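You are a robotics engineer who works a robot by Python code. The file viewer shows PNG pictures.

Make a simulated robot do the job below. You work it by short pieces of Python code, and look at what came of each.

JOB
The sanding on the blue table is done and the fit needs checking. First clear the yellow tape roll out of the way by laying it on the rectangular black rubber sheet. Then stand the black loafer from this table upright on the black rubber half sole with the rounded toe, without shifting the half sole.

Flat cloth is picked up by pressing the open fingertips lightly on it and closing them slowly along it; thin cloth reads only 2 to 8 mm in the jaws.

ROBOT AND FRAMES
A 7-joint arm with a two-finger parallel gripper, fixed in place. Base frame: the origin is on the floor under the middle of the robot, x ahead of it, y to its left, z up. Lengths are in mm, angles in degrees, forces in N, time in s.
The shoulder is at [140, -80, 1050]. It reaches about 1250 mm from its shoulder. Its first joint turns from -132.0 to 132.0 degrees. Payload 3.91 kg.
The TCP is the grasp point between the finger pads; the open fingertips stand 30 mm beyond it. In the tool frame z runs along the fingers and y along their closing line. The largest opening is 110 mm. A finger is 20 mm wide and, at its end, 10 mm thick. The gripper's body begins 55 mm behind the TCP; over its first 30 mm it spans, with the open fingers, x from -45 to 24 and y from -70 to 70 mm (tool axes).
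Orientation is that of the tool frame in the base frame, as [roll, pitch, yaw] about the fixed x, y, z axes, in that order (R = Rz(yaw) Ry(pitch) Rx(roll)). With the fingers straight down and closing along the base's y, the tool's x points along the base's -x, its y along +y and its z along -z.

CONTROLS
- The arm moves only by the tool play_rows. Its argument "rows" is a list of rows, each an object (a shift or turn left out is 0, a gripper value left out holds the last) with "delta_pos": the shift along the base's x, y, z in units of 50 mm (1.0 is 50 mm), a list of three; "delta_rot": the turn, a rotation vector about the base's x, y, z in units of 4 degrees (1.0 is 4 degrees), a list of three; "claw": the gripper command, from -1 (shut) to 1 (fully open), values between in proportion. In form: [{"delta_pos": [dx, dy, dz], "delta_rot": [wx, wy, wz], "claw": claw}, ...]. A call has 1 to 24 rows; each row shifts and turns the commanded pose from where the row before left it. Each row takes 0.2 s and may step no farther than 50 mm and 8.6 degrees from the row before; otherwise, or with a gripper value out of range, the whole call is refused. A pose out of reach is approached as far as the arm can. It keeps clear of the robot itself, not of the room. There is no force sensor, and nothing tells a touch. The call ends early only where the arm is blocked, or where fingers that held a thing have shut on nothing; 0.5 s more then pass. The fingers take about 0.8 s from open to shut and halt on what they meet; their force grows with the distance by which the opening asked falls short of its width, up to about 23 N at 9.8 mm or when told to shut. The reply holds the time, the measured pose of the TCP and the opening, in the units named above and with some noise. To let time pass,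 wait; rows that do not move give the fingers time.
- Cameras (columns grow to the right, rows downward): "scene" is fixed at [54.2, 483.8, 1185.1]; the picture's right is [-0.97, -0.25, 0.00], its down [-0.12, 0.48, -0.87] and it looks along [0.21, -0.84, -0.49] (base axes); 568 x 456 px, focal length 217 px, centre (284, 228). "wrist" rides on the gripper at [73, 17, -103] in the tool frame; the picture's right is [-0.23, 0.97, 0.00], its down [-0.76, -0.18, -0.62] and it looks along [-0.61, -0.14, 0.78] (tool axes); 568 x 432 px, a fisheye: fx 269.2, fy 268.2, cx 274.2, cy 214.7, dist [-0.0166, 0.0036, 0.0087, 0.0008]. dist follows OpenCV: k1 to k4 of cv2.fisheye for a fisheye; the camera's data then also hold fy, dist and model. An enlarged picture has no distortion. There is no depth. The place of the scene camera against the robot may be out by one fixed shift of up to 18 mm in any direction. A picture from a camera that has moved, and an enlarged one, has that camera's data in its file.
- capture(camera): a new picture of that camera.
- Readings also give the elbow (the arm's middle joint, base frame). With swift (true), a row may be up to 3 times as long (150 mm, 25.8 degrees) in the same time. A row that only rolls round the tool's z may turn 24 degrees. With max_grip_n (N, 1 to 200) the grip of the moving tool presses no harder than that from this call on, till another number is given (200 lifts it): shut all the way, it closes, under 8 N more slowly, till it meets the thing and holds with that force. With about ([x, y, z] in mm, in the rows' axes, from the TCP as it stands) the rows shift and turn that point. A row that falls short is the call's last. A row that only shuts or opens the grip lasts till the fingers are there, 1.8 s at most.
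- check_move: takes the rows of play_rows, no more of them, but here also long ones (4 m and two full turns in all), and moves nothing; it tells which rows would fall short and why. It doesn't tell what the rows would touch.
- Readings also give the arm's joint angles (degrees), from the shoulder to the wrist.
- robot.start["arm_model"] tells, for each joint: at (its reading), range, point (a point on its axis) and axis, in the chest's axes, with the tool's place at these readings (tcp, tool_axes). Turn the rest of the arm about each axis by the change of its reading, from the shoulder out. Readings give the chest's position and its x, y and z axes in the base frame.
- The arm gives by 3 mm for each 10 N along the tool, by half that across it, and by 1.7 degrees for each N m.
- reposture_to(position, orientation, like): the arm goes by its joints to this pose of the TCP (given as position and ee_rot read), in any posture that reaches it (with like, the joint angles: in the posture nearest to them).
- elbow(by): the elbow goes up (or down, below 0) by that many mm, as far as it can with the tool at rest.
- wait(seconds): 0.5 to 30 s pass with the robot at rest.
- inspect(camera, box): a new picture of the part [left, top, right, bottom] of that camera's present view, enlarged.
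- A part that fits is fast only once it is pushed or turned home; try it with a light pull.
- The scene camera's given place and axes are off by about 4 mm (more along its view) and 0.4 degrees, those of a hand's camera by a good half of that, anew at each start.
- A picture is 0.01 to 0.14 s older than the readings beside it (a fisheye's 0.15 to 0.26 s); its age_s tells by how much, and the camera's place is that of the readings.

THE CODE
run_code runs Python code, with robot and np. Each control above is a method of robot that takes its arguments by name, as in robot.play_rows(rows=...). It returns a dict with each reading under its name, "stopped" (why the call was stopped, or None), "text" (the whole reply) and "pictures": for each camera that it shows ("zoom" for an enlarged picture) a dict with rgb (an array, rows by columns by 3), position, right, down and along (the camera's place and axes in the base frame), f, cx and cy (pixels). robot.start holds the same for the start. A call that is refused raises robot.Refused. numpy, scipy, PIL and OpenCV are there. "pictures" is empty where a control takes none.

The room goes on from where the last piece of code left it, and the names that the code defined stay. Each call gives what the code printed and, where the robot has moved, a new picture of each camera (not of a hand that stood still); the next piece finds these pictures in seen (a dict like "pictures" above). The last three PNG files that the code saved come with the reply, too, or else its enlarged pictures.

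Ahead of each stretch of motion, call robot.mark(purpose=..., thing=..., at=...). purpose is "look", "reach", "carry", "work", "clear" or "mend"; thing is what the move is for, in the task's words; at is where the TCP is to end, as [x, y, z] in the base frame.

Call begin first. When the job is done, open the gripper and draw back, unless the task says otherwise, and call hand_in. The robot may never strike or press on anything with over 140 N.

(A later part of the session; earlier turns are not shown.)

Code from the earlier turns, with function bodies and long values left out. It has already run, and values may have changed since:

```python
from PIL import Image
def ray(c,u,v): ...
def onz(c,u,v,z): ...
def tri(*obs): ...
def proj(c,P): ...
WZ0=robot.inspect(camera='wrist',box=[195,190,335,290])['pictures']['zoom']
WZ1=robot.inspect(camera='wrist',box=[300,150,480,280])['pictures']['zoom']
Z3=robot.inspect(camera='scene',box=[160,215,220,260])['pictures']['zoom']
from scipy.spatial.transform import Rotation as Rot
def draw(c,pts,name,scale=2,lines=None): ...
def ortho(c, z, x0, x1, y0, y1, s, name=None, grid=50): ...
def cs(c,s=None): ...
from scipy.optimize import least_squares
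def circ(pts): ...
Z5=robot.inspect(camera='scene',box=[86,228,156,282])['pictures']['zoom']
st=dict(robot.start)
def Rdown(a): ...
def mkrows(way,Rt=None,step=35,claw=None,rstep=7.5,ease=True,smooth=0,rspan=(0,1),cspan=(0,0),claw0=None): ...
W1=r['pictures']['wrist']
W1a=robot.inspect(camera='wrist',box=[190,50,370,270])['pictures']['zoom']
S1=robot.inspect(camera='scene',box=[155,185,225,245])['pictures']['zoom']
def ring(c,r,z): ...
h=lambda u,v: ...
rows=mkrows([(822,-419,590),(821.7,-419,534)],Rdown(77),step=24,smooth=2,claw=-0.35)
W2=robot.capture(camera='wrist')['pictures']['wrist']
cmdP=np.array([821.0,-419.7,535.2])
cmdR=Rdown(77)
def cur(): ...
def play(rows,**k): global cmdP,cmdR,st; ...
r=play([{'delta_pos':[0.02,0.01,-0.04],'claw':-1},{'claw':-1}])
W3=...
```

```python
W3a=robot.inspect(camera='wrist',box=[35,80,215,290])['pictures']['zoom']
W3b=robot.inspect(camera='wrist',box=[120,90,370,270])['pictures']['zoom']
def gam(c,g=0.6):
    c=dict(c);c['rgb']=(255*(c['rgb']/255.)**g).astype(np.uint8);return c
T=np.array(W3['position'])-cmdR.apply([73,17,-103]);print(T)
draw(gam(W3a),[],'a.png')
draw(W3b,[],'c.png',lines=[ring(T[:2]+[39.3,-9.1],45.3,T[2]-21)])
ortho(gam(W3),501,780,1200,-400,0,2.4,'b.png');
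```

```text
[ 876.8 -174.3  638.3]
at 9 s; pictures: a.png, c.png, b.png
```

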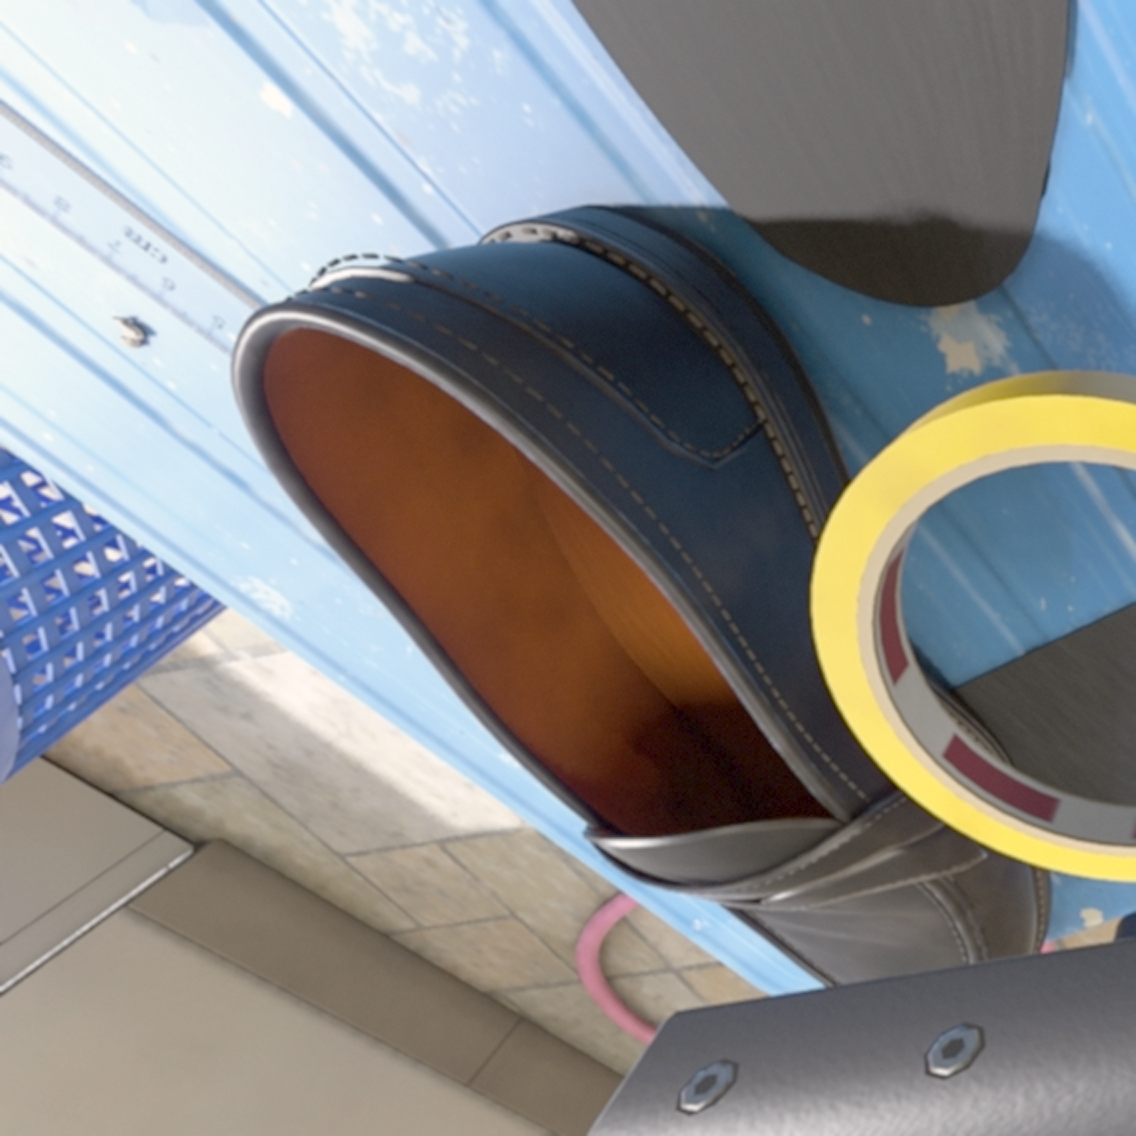

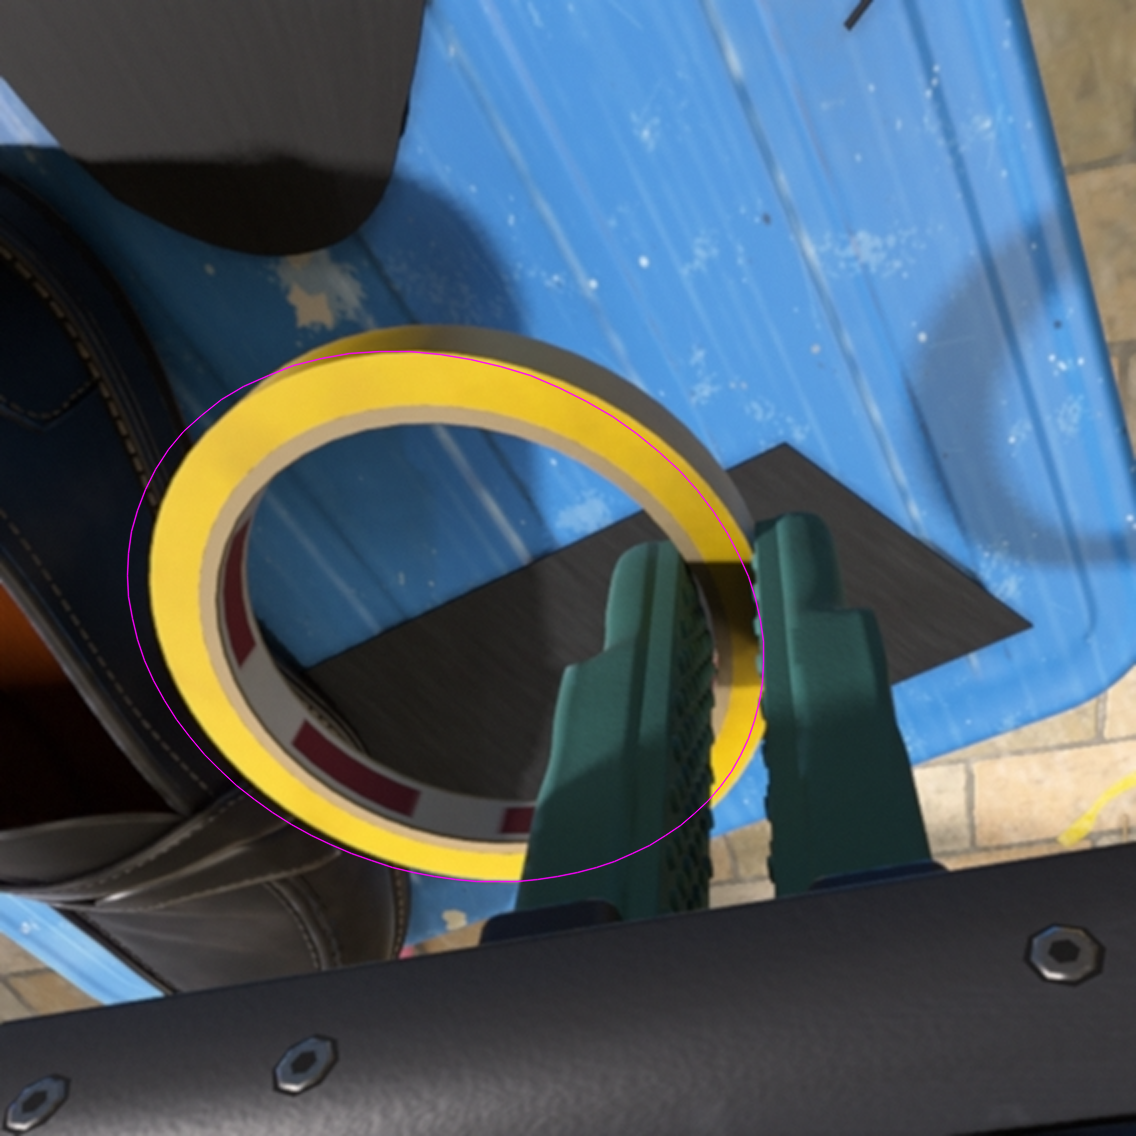

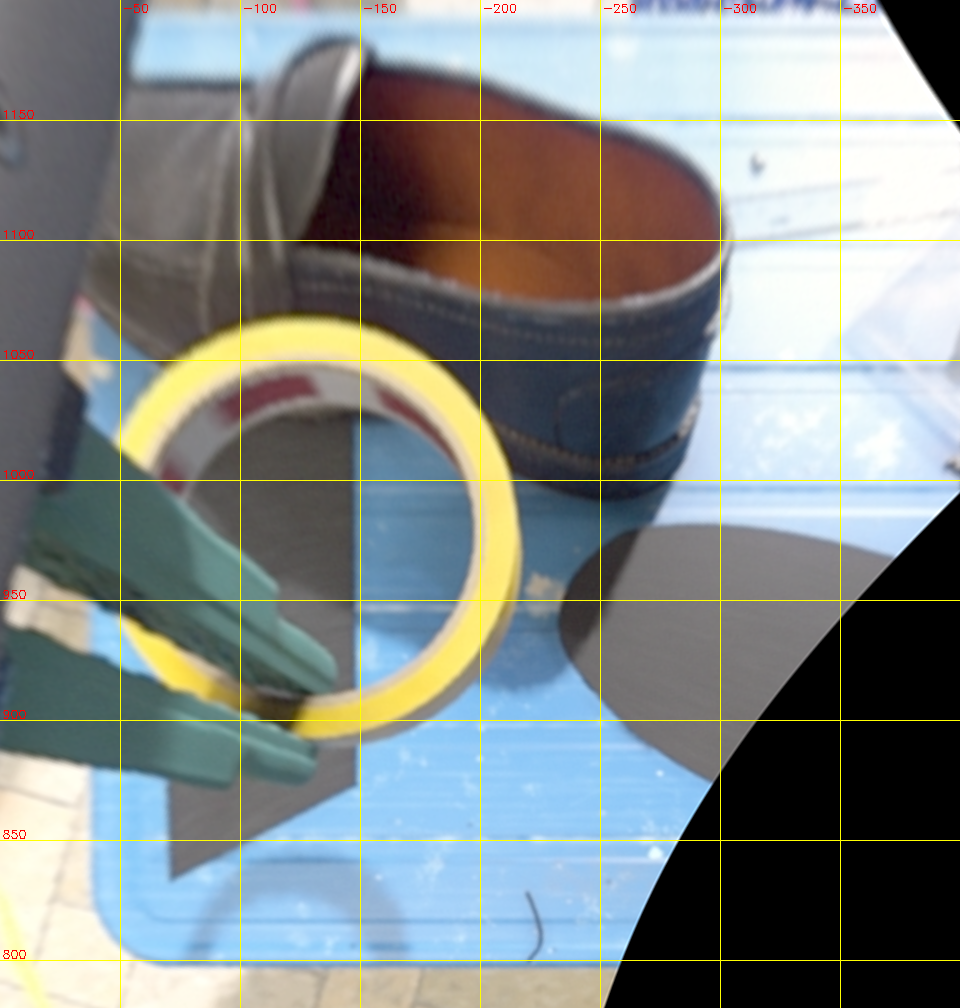

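```python
outer=[(149,570),(165,490),(220,412),(300,368),(410,351),(520,368),(620,415),(700,485),(748,555),(170,680),(230,768),(320,835),(420,872),(510,880),(745,765)]
inner=[(217,585),(240,510),(300,455),(420,423),(520,440),(600,480),(665,535)]
def ringres(p):
    c=p[:3];n=np.array([p[3],p[4],1.]);n/=np.linalg.norm(n);res=[]
    for L,rr in((outer,45.2),(inner,p[5])):
        for u,v in L:
            o,d=ray(W3b,*h(u,v));q=o+d*((c-o)@n)/(d@n);res.append(np.linalg.norm(q-c)-rr)
    return res
s=least_squares(ringres,[*(T+[39,-9,-24]),0,0,36]);print(s.x[:3]-T,np.degrees(s.x[3:5]),s.x[5],np.abs(s.fun).max())
print(tri((W3b,*h(785,442)),(cs(Z5),*h(1076,632))),tri((W3b,*h(1033,626)),(cs(Z5),*h(986,835))))
print(onz(cs(Z5),*h(372,731),501.5))
```

```text
[ 38.3  -7.8 -22.4] [-0.5 -1.2] 36.247170486907265 0.5152158679258108
(array([ 871.8, -149.1,  502.3]), [0.9177973302939916, 0.9177973302939963]) (array([831.5, -70.8, 501.3]), [1.1918589756681903, 1.1918589756680578])
[1033.7  -63.7  501.5]
at 9 s; pictures: none, as the robot has not moved
```

```python
robot.mark(purpose='carry',thing='yellow tape roll',at=[894,-101,536])
rows=mkrows([(894,-101,600),(894,-101,539)],step=30,smooth=3)
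r=play(rows+[{'delta_pos':[0,0,-0.07]}])
W4=robot.capture(camera='wrist')['pictures']['wrist']
print(np.array(W4['position'])-cmdR.apply([73,17,-103]))
S4=robot.inspect(camera='scene',box=[100,240,164,290])['pictures']['zoom']
```

```text
8 rows | None 10.8 [892.8, -100.8, 536.6] [179.9, -0.1, -102.9] 9.3 [25.3, 77.7, 34.2, 87.4, -65.4, 37.2, -34.0] cmd [ 894.  -101.   535.5]
[892.8 -99.3 536.3]
at 11 s; pictures: scene, wrist, 030_zoom.png
```

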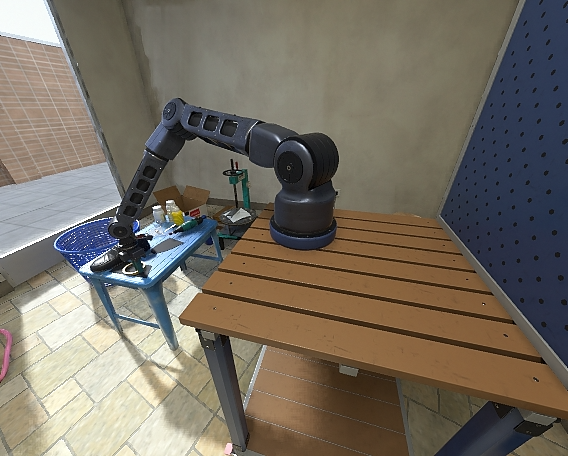

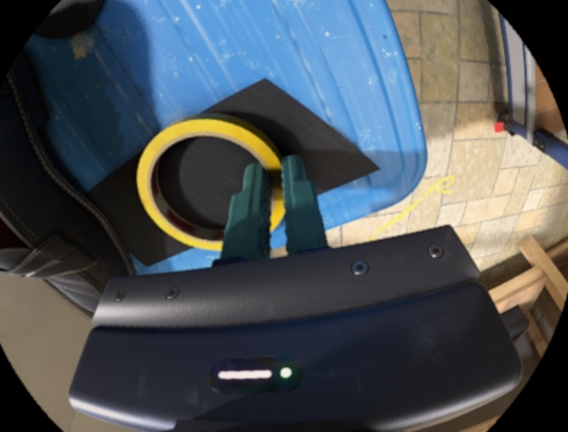

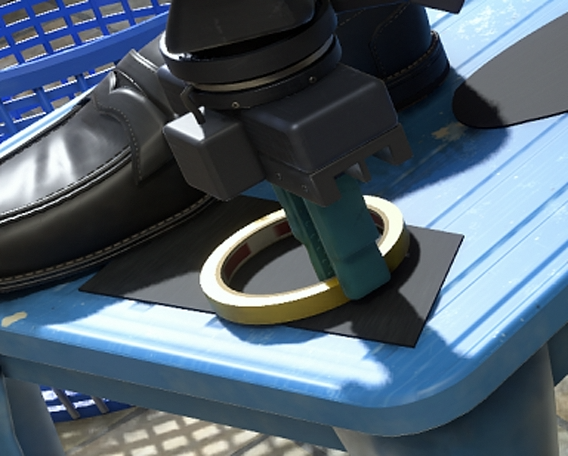

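```python
C5=cs(Z5)
for n,a,b in [('junction',(587,372),(850,818)),('tongue',(545,256),(600,842)),('counter',(912,255),(714,460)),('counter-welt',(922,350),(763,420)),('heeltop',(955,116),(245,335)),('strap notch',(440,335),(765,902)),('heel seam',(990,165),(330,275))]:
    print(n,tri((C5,*h(*a)),(W3a,*h(*b))))
for z in (505,515,525): print(z,onz(C5,*h(68,700),z),onz(C5,*h(100,722),z))
print(onz(C5,*h(862,447),500),onz(C5,*h(1048,335),500))
W4a=robot.inspect(camera='wrist',box=[0,60,200,320])['pictures']['zoom']
draw(gam(W4a),[],'a.png')
draw(gam(Z5),[],'b.png')
```

```text
junction (array([1024.1, -152.9,  567.1]), [0.21646929502712509, 0.21646929502699308])
tongue (array([1063.6, -181.5,  584.1]), [0.1700791266151503, 0.17007912661507044])
counter (array([ 984.3, -233.2,  563.6]), [1.4238457347273834, 1.4238457347273241])
counter-welt (array([ 995.9, -233.4,  525.4]), [1.0510670044963109, 1.0510670044966184])
heeltop (array([1012.3, -282.2,  584.4]), [3.143306224300147, 3.1433062243001975])
strap notch (array([1059.4, -143.8,  577.7]), [3.6853712880275973, 3.6853712880273752])
heel seam (array([1012.6, -287.5,  562.1]), [3.5778538914783073, 3.5778538914785276])
505 [1125.9  -50.   505. ] [1107.5  -44.8  505. ]
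515 [1109.9  -41.9  515. ] [1091.8  -36.8  515. ]
525 [1093.9  -33.9  525. ] [1076.   -28.8  525. ]
[1009.9 -212.2  500. ] [1000.3 -279.6  500. ]
at 11 s; pictures: a.png, b.png
```

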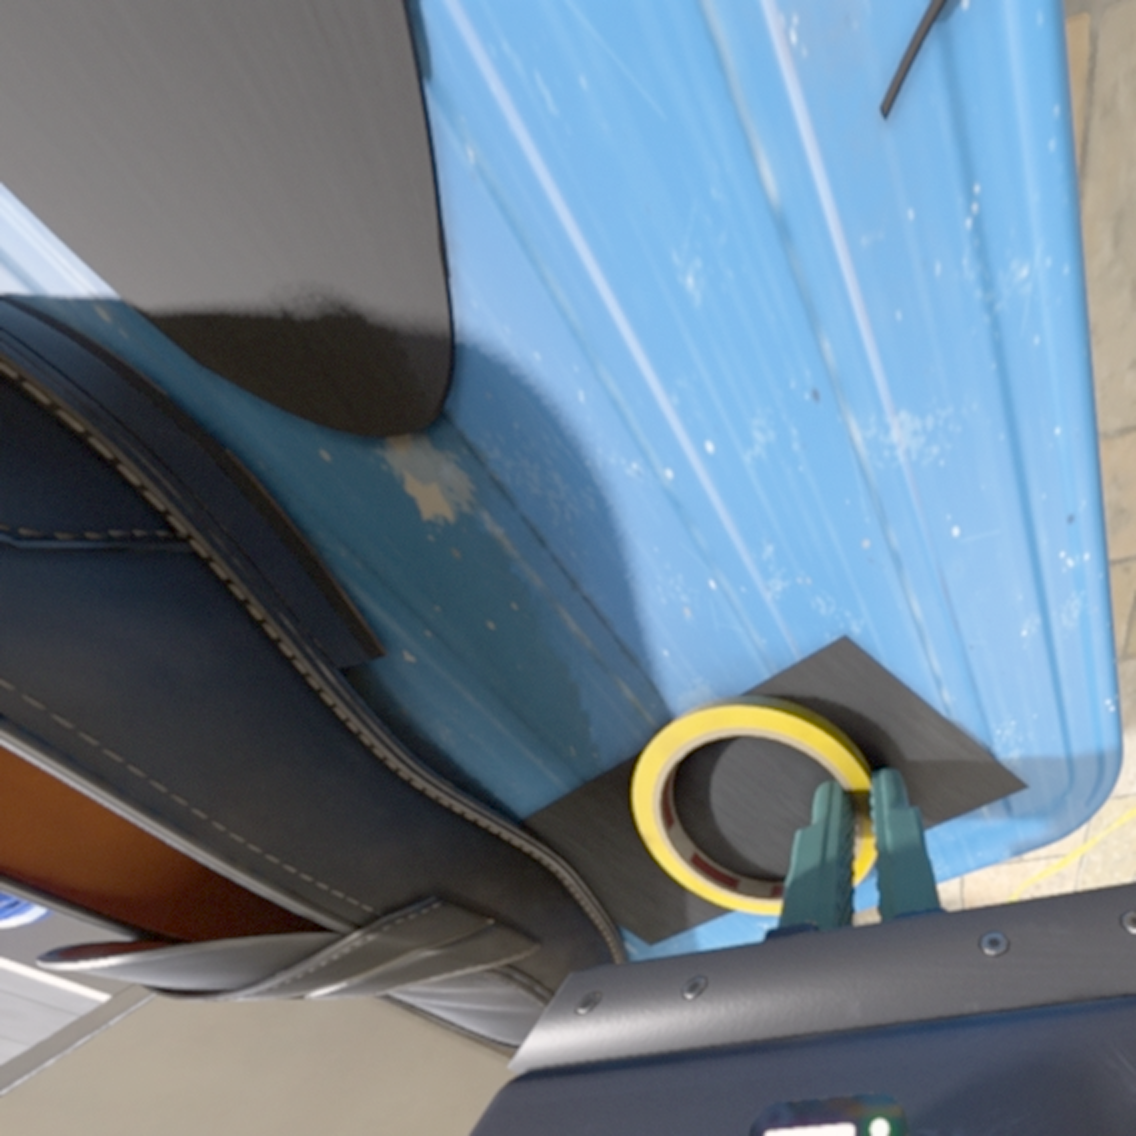

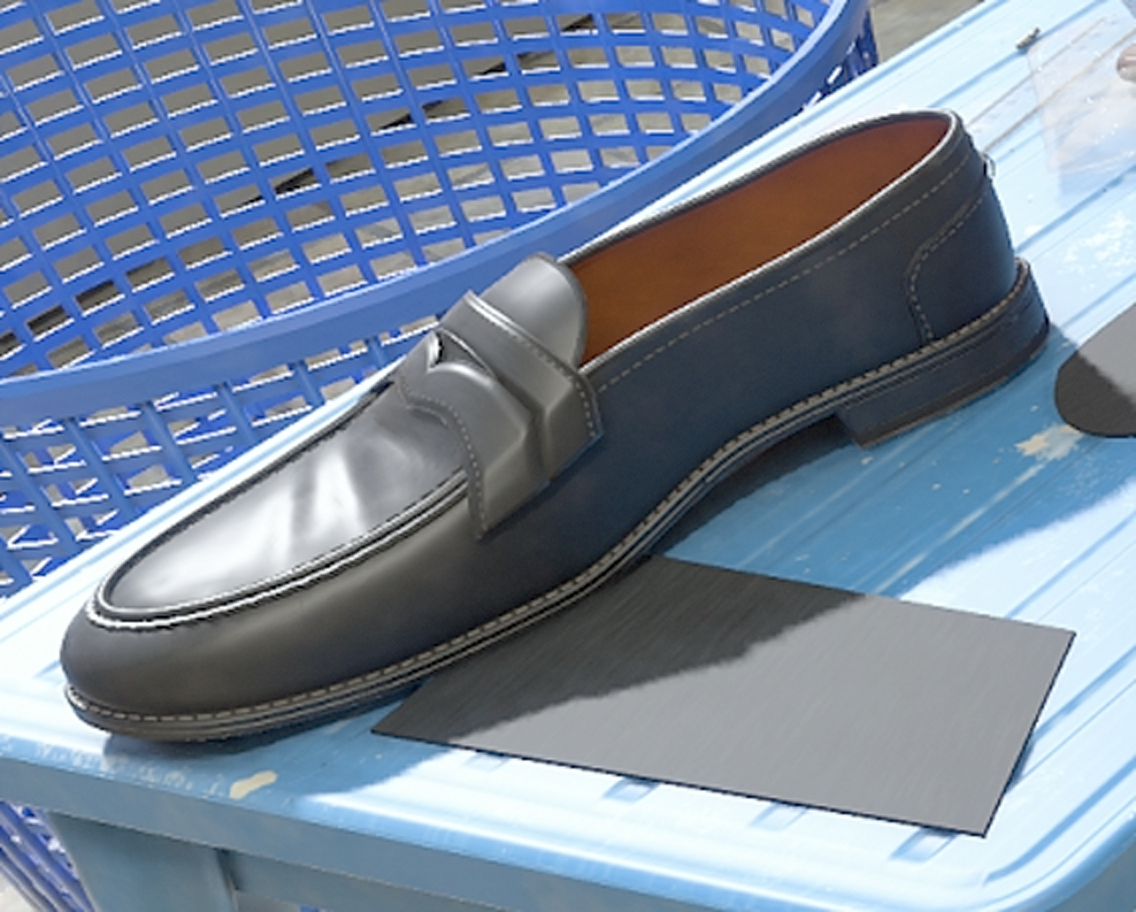

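```python
robot.mark(purpose='clear',thing='yellow tape roll',at=[894,-101,590])
r=play([{'claw':-0.4}])
rows=mkrows([(894,-101,640),(990,-140,685),(1053,-168,665)],Rdown(74.5),step=38,smooth=3,claw=1.0,cspan=(0.3,0),rspan=(0.3,1))
print(robot.check_move(rows=rows)['text'])
robot.mark(purpose='reach',thing='black loafer',at=[1053,-168,555])
r=play(rows)
W5=robot.capture(camera='wrist')['pictures']['wrist']
print(np.array(W5['position'])-cmdR.apply([73,17,-103]))
W5a=robot.inspect(camera='wrist',box=[160,0,400,260])['pictures']['zoom']
draw(gam(W5a),[],'a.png')
```

```text
1 rows | None 11.6 [892.9, -100.7, 536.4] [179.9, -0.1, -102.9] 33.2 [25.3, 77.7, 34.2, 87.3, -65.4, 37.2, -34.0] cmd [ 894.  -101.   535.5]
every row is in reach
10 rows | None 14.2 [1052.8, -167.3, 665.3] [179.7, -0.1, -105.4] 110.1 [26.0, 79.1, 43.5, 62.7, -53.6, 57.1, -53.8] cmd [1053. -168.  665.]
[1052.9 -166.8  664. ]
at 14 s; pictures: scene, wrist, a.png
```

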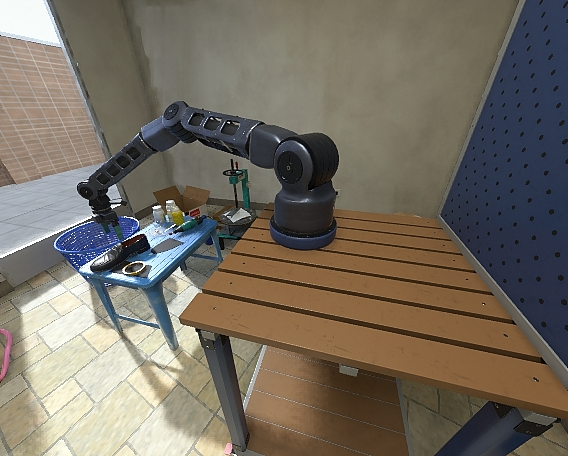

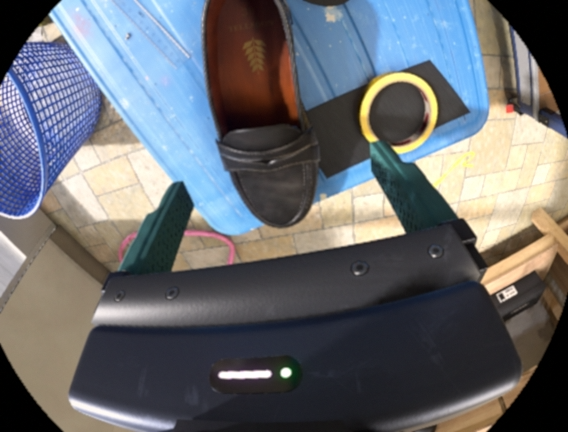

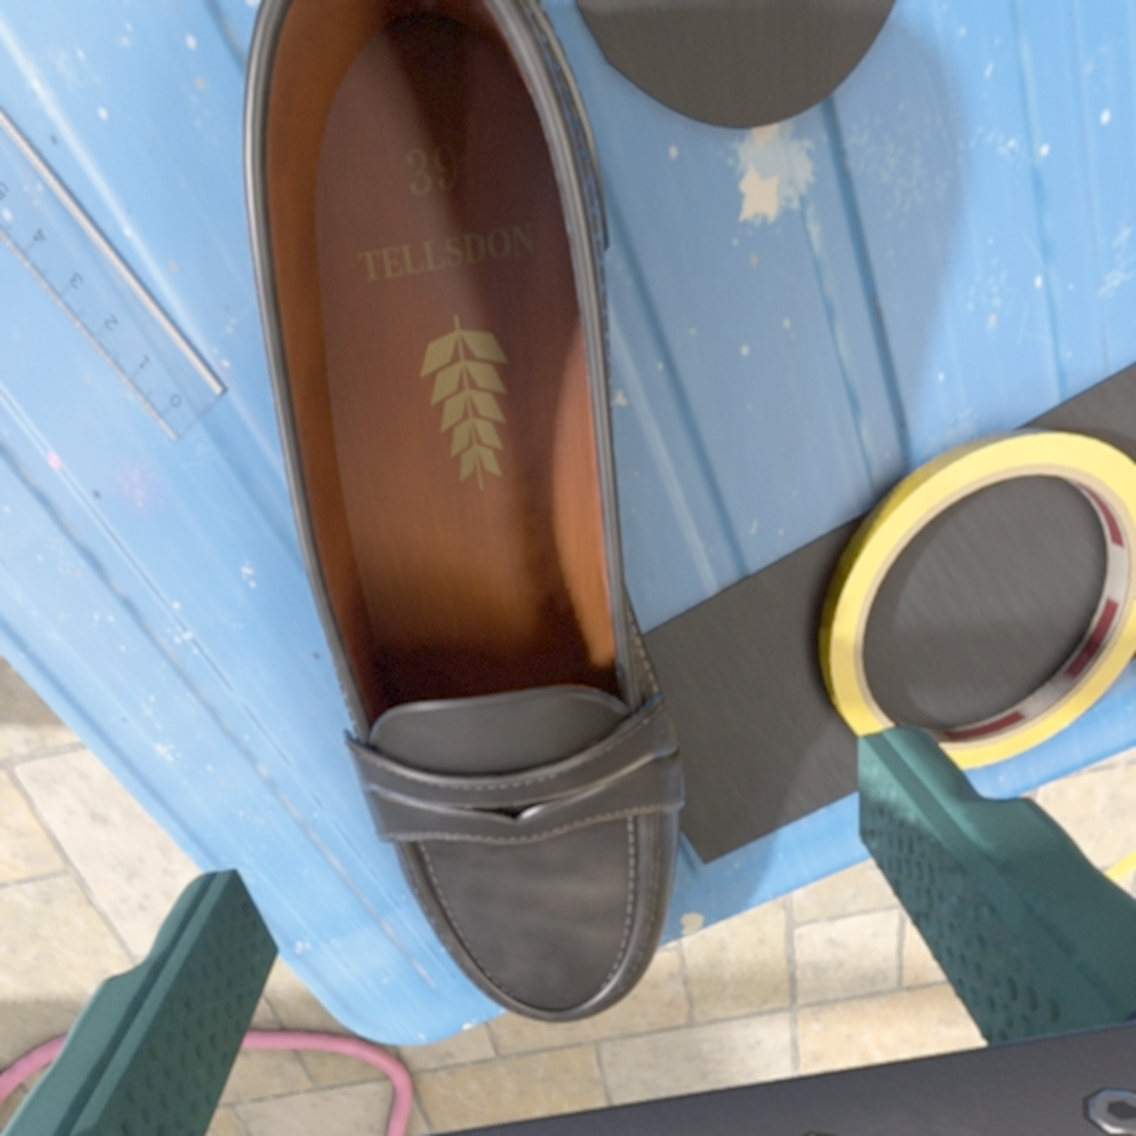

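```python
print('junction',tri((C5,*h(587,372)),(W3a,*h(850,818)),(W5a,*h(634,710))))
print('strap back corner',tri((C5,*h(602,437)),(W4a,*h(437,897)),(W5a,*h(662,692))))
print('strap front corner',tri((C5,*h(479,541)),(W4a,*h(541,942)),(W5a,*h(683,805))))
print('notch',tri((C5,*h(428,372)),(W5a,*h(519,817))),tri((W3a,*h(765,902)),(W5a,*h(519,817))))
print('far junction',tri((W3a,*h(595,828)),(W5a,*h(365,740))))
print('heel corner',tri((C5,*h(862,447)),(W4a,*h(388,654))))
# near topline & far topline via curve intersection of W5a points with W3a curve
def curve_tri(c1,pts,c2,poly,zr=(495,600)):
    poly=np.array([h(*p) for p in poly]); t=np.linspace(0,1,40)[:,None]
    dense=np.concatenate([poly[i]*(1-t)+poly[i+1]*t for i in range(len(poly)-1)])
    out=[]
    for p in pts:
        zs=np.arange(*zr,0.25);o,d=ray(c1,*h(*p));Q=o+d*((zs-o[2])/d[2])[:,None]
        uv=proj(c2,Q);D=np.linalg.norm(uv[:,None]-dense[None],axis=2).min(1);i=D.argmin();out.append([*Q[i],D[i]])
    return np.array(out)
nt=curve_tri(W5a,[(510,10),(560,120),(590,280),(603,420),(614,560),(628,680)],W3a,[(290,312),(360,332),(450,385),(550,468),(650,568),(730,670),(800,765),(850,815)],(550,600));print(nt)
ft=curve_tri(W5a,[(275,5),(254,130),(262,280),(290,430),(322,580),(355,700)],W3a,[(243,360),(255,420),(300,492),(380,585),(450,672),(520,752),(595,828)],(550,600));print(ft)
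welt=curve_tri(C5,[(1010,300),(922,352),(850,385),(780,415),(730,447),(680,495),(630,545),(560,592),(480,632),(400,668)],W4a,[(0,365),(100,448),(180,525),(260,615),(330,700),(400,770),(470,815),(540,855),(590,905),(620,958)],(495,545));print(welt)
a=ortho(gam(W5a),565,960,1160,-320,-20,3.4,grid=20);b=ortho(gam(W5a),520,960,1160,-320,-20,3.4,grid=20)
Image.fromarray(a).save('a.png');Image.fromarray(b).save('b.png')
S5=robot.inspect(camera='scene',box=[86,222,166,284])['pictures']['zoom'];draw(gam(S5),[],'c.png')
```

```text
junction (array([1029. , -153.3,  564.4]), [2.309231207548009, 2.7088237291621122, 2.693990529577156])
strap back corner (array([1023.5, -146.9,  545.8]), [1.8239397231337482, 1.9582807059824914, 1.1233461334501615])
strap front corner (array([1031.9, -109.1,  534.3]), [1.3068487905816324, 1.6790772303632844, 1.7113223642913304])
notch (array([1070.4, -142. ,  566.7]), [0.5463932414805605, 0.5463932414805615]) (array([1070.7, -139.6,  563.9]), [1.4219680413434173, 1.4219680413433737])
far junction (array([1096.3, -176.3,  558.5]), [0.5587395452419495, 0.5587395452419537])
heel corner (array([ 998.8, -204.6,  507. ]), [0.7282914615962176, 0.7282914615958833])
[[1002.9 -265.   577.     0.5]
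 [1001.6 -251.2  576.     0.8]
 [1005.8 -231.2  571.5    0.2]
 [1012.7 -210.8  567.2    0.7]
 [1021.7 -185.8  563.5    0.2]
 [1030.3 -159.   559.8    0.4]]
[[1034.  -283.3  572.8    3.6]
 [1046.  -274.6  571.2    0.4]
 [1057.9 -259.5  568.     0.4]
 [1068.8 -239.1  565.2    0.5]
 [1081.1 -213.3  562.8    0.4]
 [1091.8 -186.9  560.     0.5]]
[[ 967.5 -244.5  542.5    7. ]
 [ 982.7 -221.9  535.     0.2]
 [ 993.1 -203.7  533.     0.1]
 [ 992.7 -179.2  538.8    0.1]
 [1018.1 -178.9  522.2    3.3]
 [ 979.6 -133.2  544.5    0.5]
 [1007.  -132.3  521.5    0. ]
 [1019.  -116.4  513.8    0. ]
 [1026.5  -96.5  513.     0.1]
 [1036.9  -79.4  511.2    0.2]]
at 14 s; pictures: a.png, b.png, c.png
```

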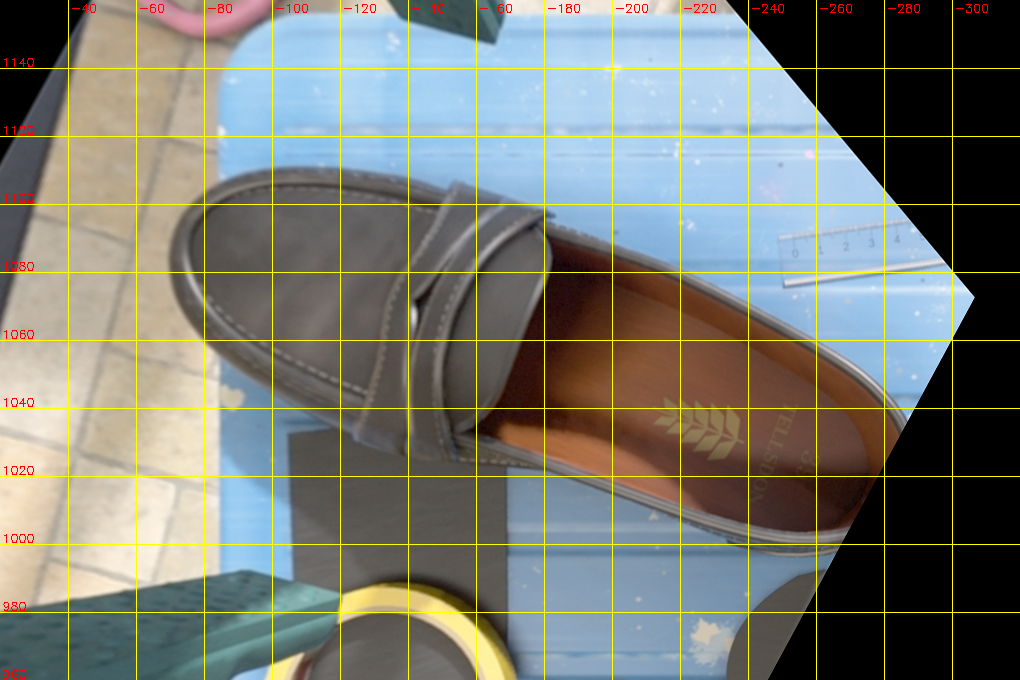

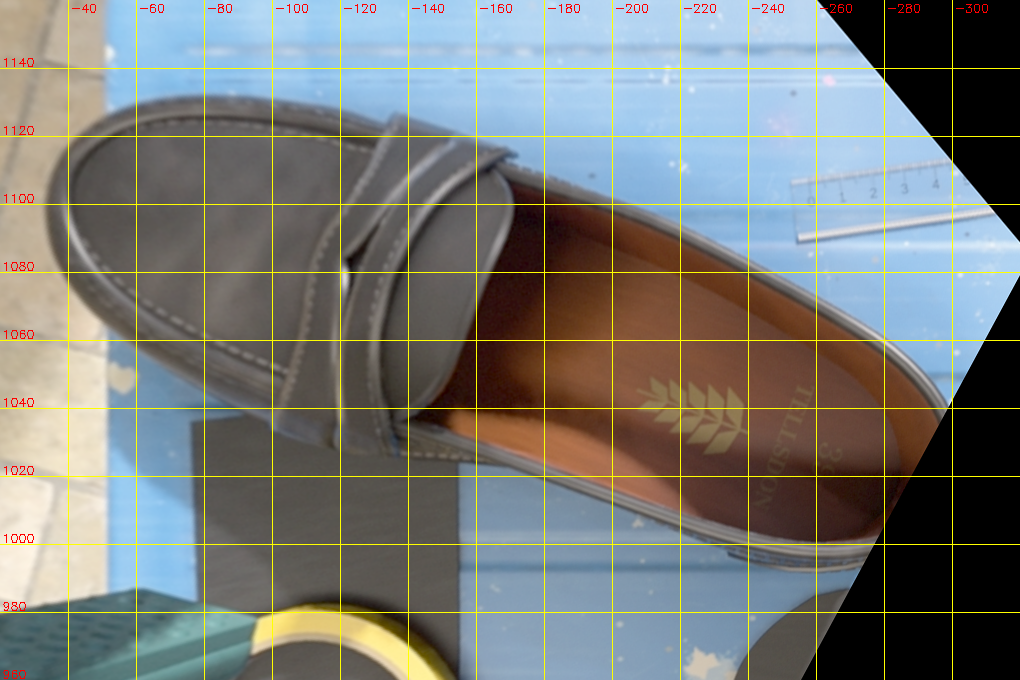

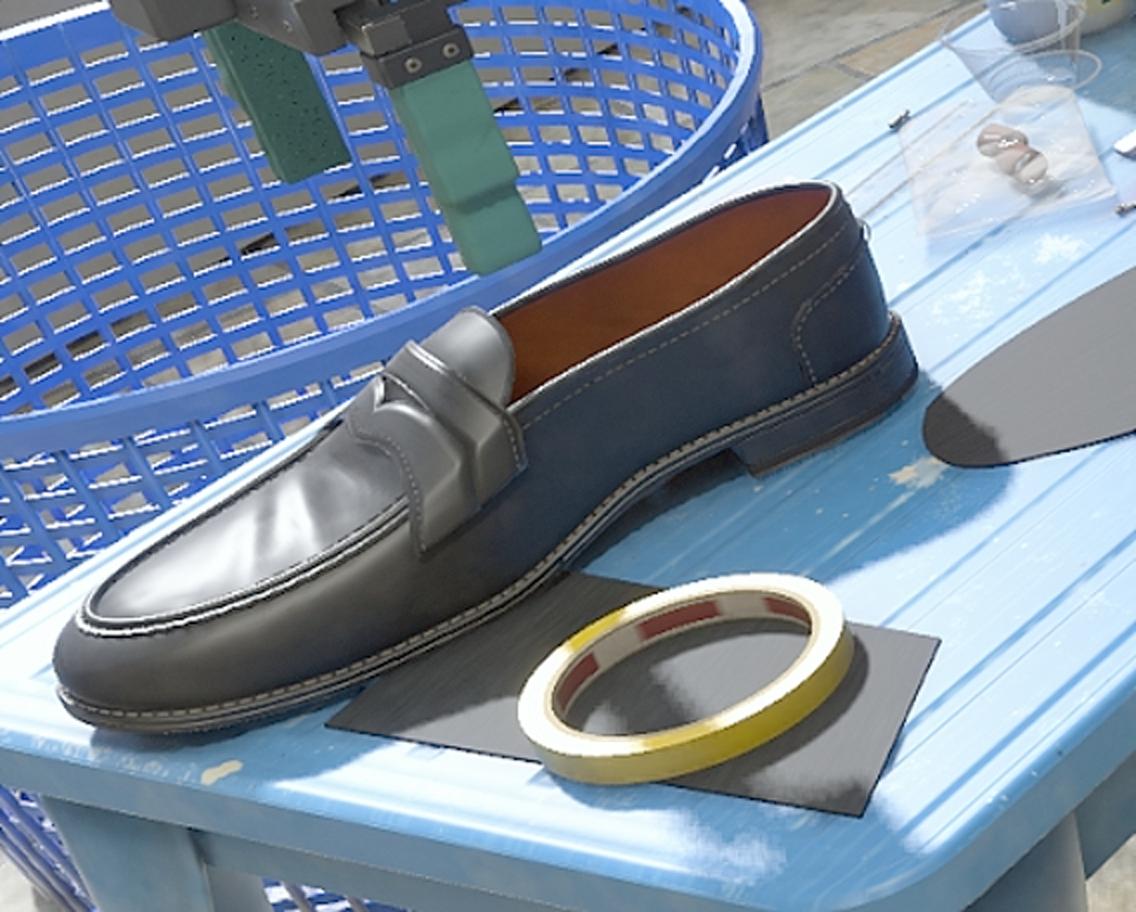

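```python
robot.mark(purpose='reach',thing='black loafer',at=[1055.5,-178,552])
rows=mkrows([(1055.5,-178,620),(1055.5,-178,552)],Rdown(69.5),step=26,smooth=2,claw=1.0,rspan=(0,0.5))
r=play(rows)
r=play([{'claw':-1}])
W6=robot.capture(camera='wrist')['pictures']['wrist']
G6=np.array(W6['position'])-cmdR.apply([73,17,-103]);print(G6); st6=dict(st)
S6=robot.inspect(camera='scene',box=[86,222,166,284])['pictures']['zoom']
```

```text
6 rows | None 15.9 [1052.3, -177.1, 550.6] [179.7, -0.3, -110.5] 110.1 [23.5, 88.0, 40.5, 54.7, -54.4, 53.4, -51.4] cmd [1055.5 -178.   552. ]
1 rows | None 17.2 [1054.1, -176.0, 549.8] [179.8, -0.3, -110.6] 79.4 [23.5, 88.1, 40.5, 54.5, -54.3, 53.6, -51.4] cmd [1055.5 -178.   552. ]
[1053.9 -175.6  549.5]
at 17 s; pictures: scene, wrist, 043_zoom.png
```

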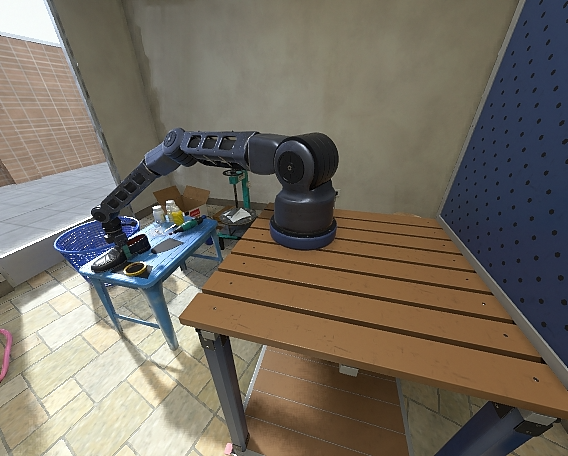

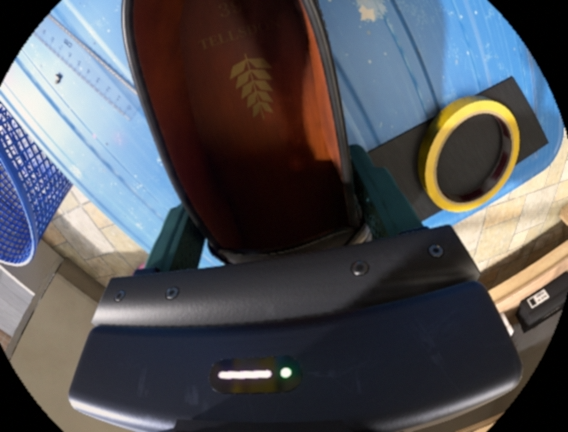

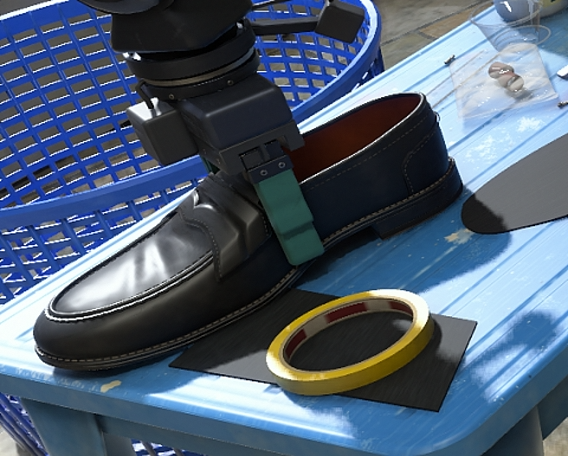

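```python
robot.mark(purpose='carry',thing='black loafer',at=[917,-318,552])
rows=mkrows([(1055.5,-178,620),(985,-250,635),(917,-318,622),(917,-318,595)],Rdown(71.9),step=26,smooth=3,rspan=(0.2,0.9))
r=play(rows)
W7=robot.capture(camera='wrist')['pictures']['wrist']
G7=np.array(W7['position'])-cmdR.apply([73,17,-103]);print(G7); st7=dict(st)
S7=robot.inspect(camera='scene',box=[125,205,205,267])['pictures']['zoom']
draw(gam(S7),[],'a.png');draw(gam(S6),[],'b.png')
Image.fromarray(np.hstack([gam(W6)['rgb'],gam(W7)['rgb']])).save('c.png')
```

```text
15 rows | None 20.6 [915.8, -319.2, 597.2] [179.7, -0.2, -108.0] 79.4 [40.6, 76.0, 37.6, 81.0, -58.8, 44.2, -52.0] cmd [ 917. -318.  595.]
[ 915.1 -317.2  596.3]
at 21 s; pictures: scene, wrist, a.png, b.png, c.png
```

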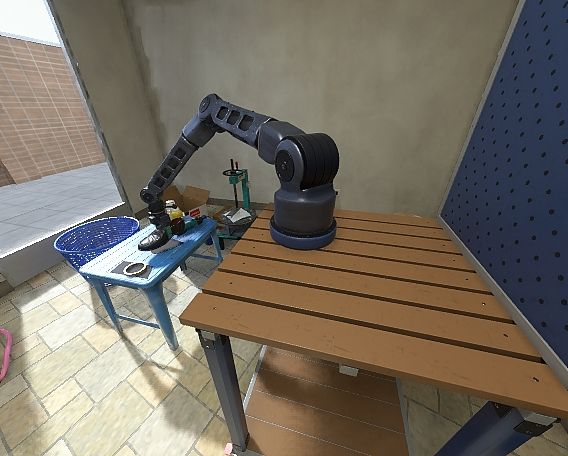

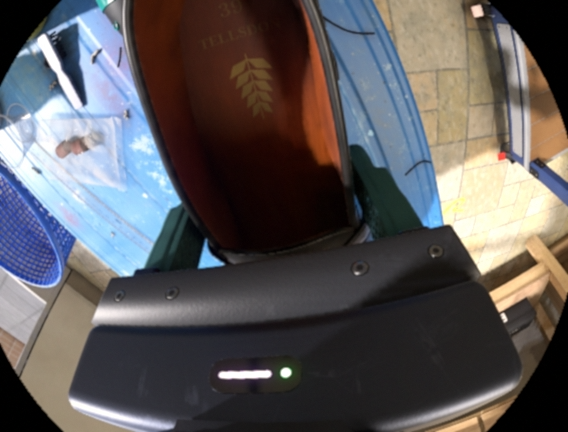

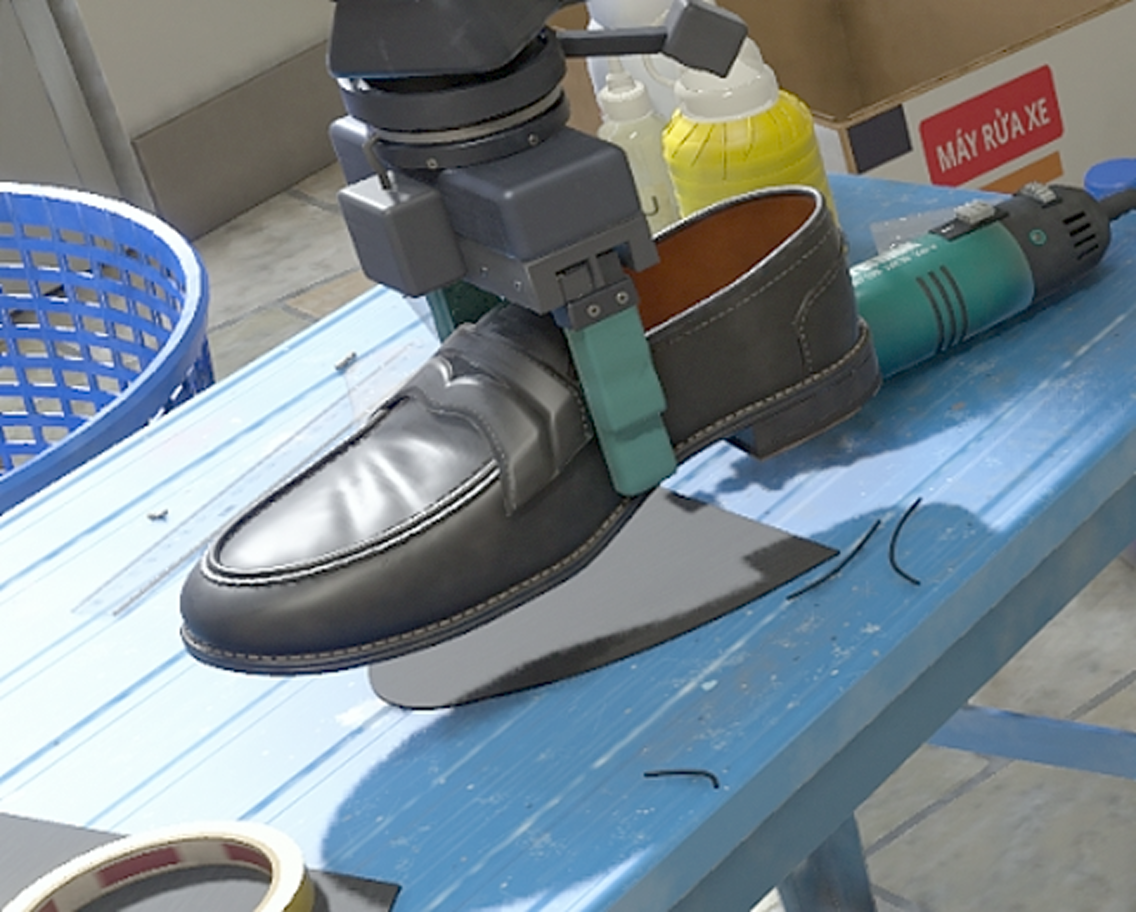

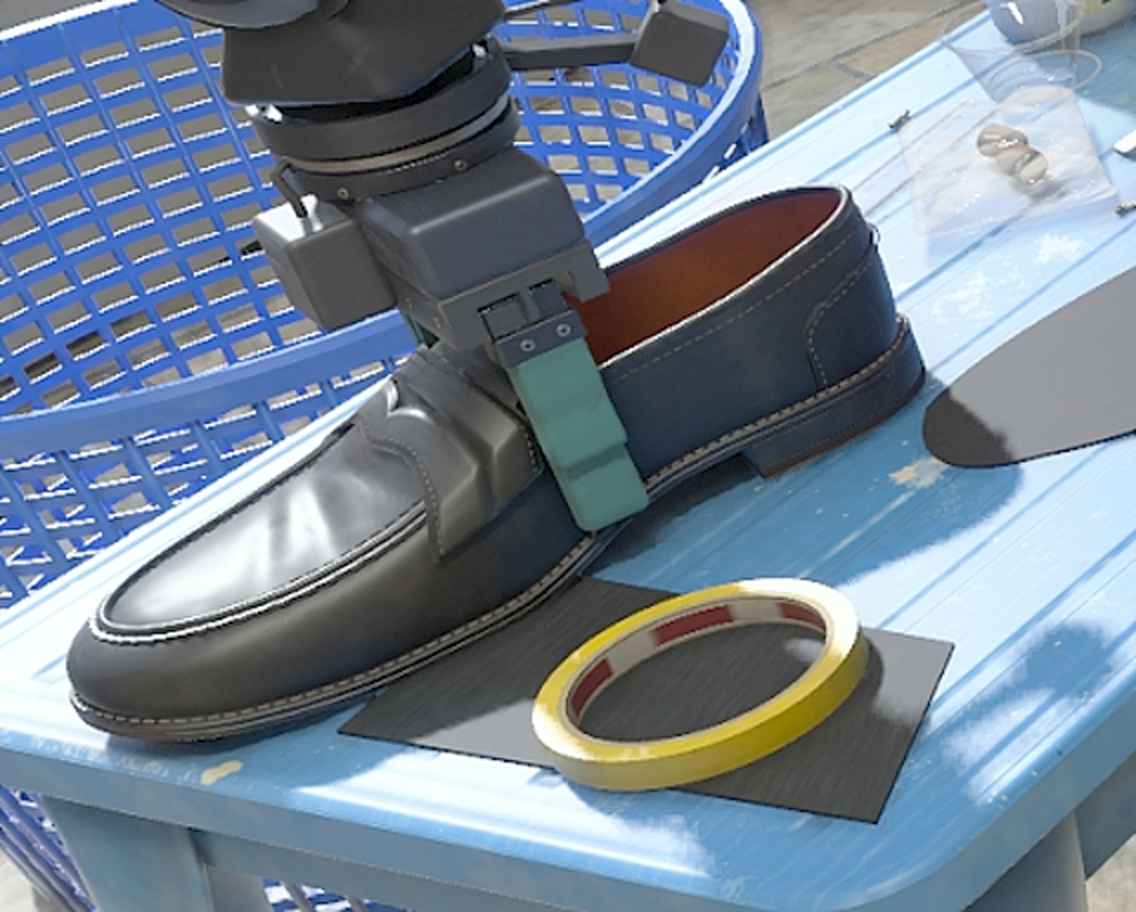

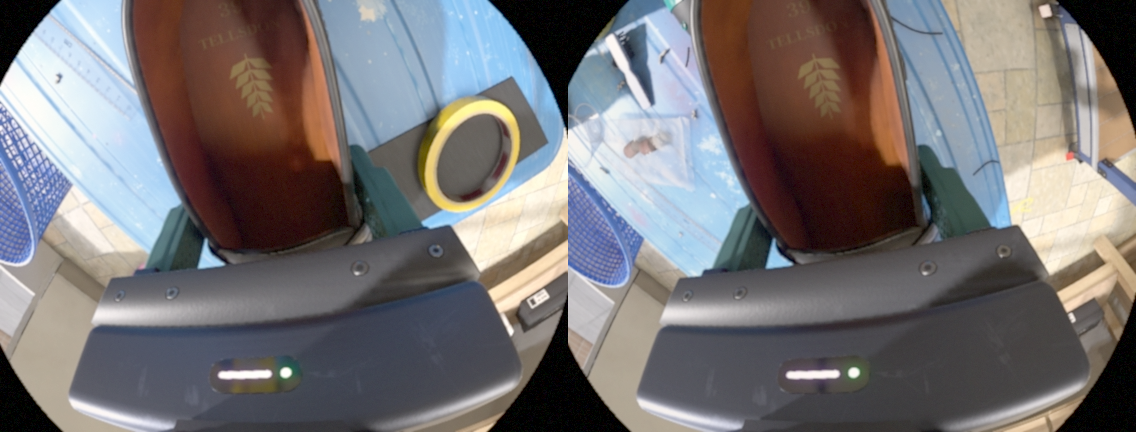

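```python
for n,a,b,z in [('heel corner',(755,477),(767,479),500),('counter',(803,308),(812,311),556),('strap',(421,558),(438,566),534),('sheet c1',(326,725),(338,733),501),('sheet c2',(863,815),(877,823),501)]:
    print(n,onz(cs(S5),*h(*a),z),onz(cs(S6),*h(*b),z)-onz(cs(S5),*h(*a),z))
R6=Rot.from_euler('xyz',st6['ee_rot'],degrees=True);R7=Rot.from_euler('xyz',st7['ee_rot'],degrees=True)
dR=R7*R6.inv()
def to7(p): return G7+dR.apply(np.array(p,float)-G6)
B=np.array([910.5,-377.5]);U=np.array([.22,.9755]);N=np.array([.9755,-.22])
def sw(p): return np.array([(p[:2]-B)@U,(p[:2]-B)@N])
print('heel corner seen',sw(onz(cs(S7),*h(760,460),500+G7[2]-G6[2])),'pred',sw(to7(onz(cs(S6),*h(767,479),500))))
for n,p in [('heel centre',(1023,-257,500)),('ball',(1071.5,-108,500)),('toe',(1095,-43,500)),('mid',(1053.5,-165.5,500))]: print(n,to7(p),sw(to7(p)))
print('sole corners',sw(onz(cs(S7),*h(840,552),501.5)),sw(onz(cs(S7),*h(662,487),501.5)))
hc=to7((1023,-257,500))
for p in [(935,-418),(931,-433),(914,-456),(951,-393)]: print(np.linalg.norm(hc[:2]-p)-35)
```

```text
heel corner [1009.5 -212.   500. ] [-5.2 -0.1  0. ]
counter [ 996.7 -243.3  556. ] [-4.8  0.8  0. ]
strap [1033.1 -111.6  534. ] [-9.4  2.1  0. ]
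sheet c1 [1034.3  -64.2  501. ] [-7.4  2.2  0. ]
sheet c2 [830.8 -71.8 501. ] [-7.1  1.9  0. ]
heel corner seen [ 12.4 -45.7] pred [ 11.6 -47.1]
heel centre [ 887.9 -399.8  546.6] [-26.7 -17.1]
ball [ 929.6 -248.8  546.9] [129.8  -9.7]
toe [ 950.1 -182.8  547.1] [198.7  -4.2]
mid [ 914.2 -307.   546.8] [ 69.6 -11.9]
sole corners [  0.1 -61. ] [-1.2 43.4]
15.467310166078342
19.374017446631974
26.93382483934316
28.44938361766983
at 21 s; pictures: none, as the robot has not moved
```

```python
robot.mark(purpose='carry',thing='black loafer',at=[923.5,-316.3,550])
rows=mkrows([(923.5,-316.3,583),(923.5,-316.3,570),(923.5,-316.3,554)],Rdown(71),step=12,smooth=1,rspan=(0,0.4))
r=play(rows+[{'delta_pos':[0,0,-0.05]},{'delta_pos':[0,0,-0.03]}])
W8=robot.capture(camera='wrist')['pictures']['wrist']
G8=np.array(W8['position'])-cmdR.apply([73,17,-103]);print(G8)
S8=robot.inspect(camera='scene',box=[125,205,205,267])['pictures']['zoom']
draw(gam(S8),[],'a.png')
```

```text
7 rows | None 22.2 [924.0, -316.5, 551.8] [-179.9, -0.1, -109.1] 79.5 [39.1, 80.0, 36.5, 77.3, -60.0, 42.7, -51.1] cmd [ 923.5 -316.3  550. ]
[ 922.2 -316.4  550. ]
at 22 s; pictures: scene, wrist, a.png
```

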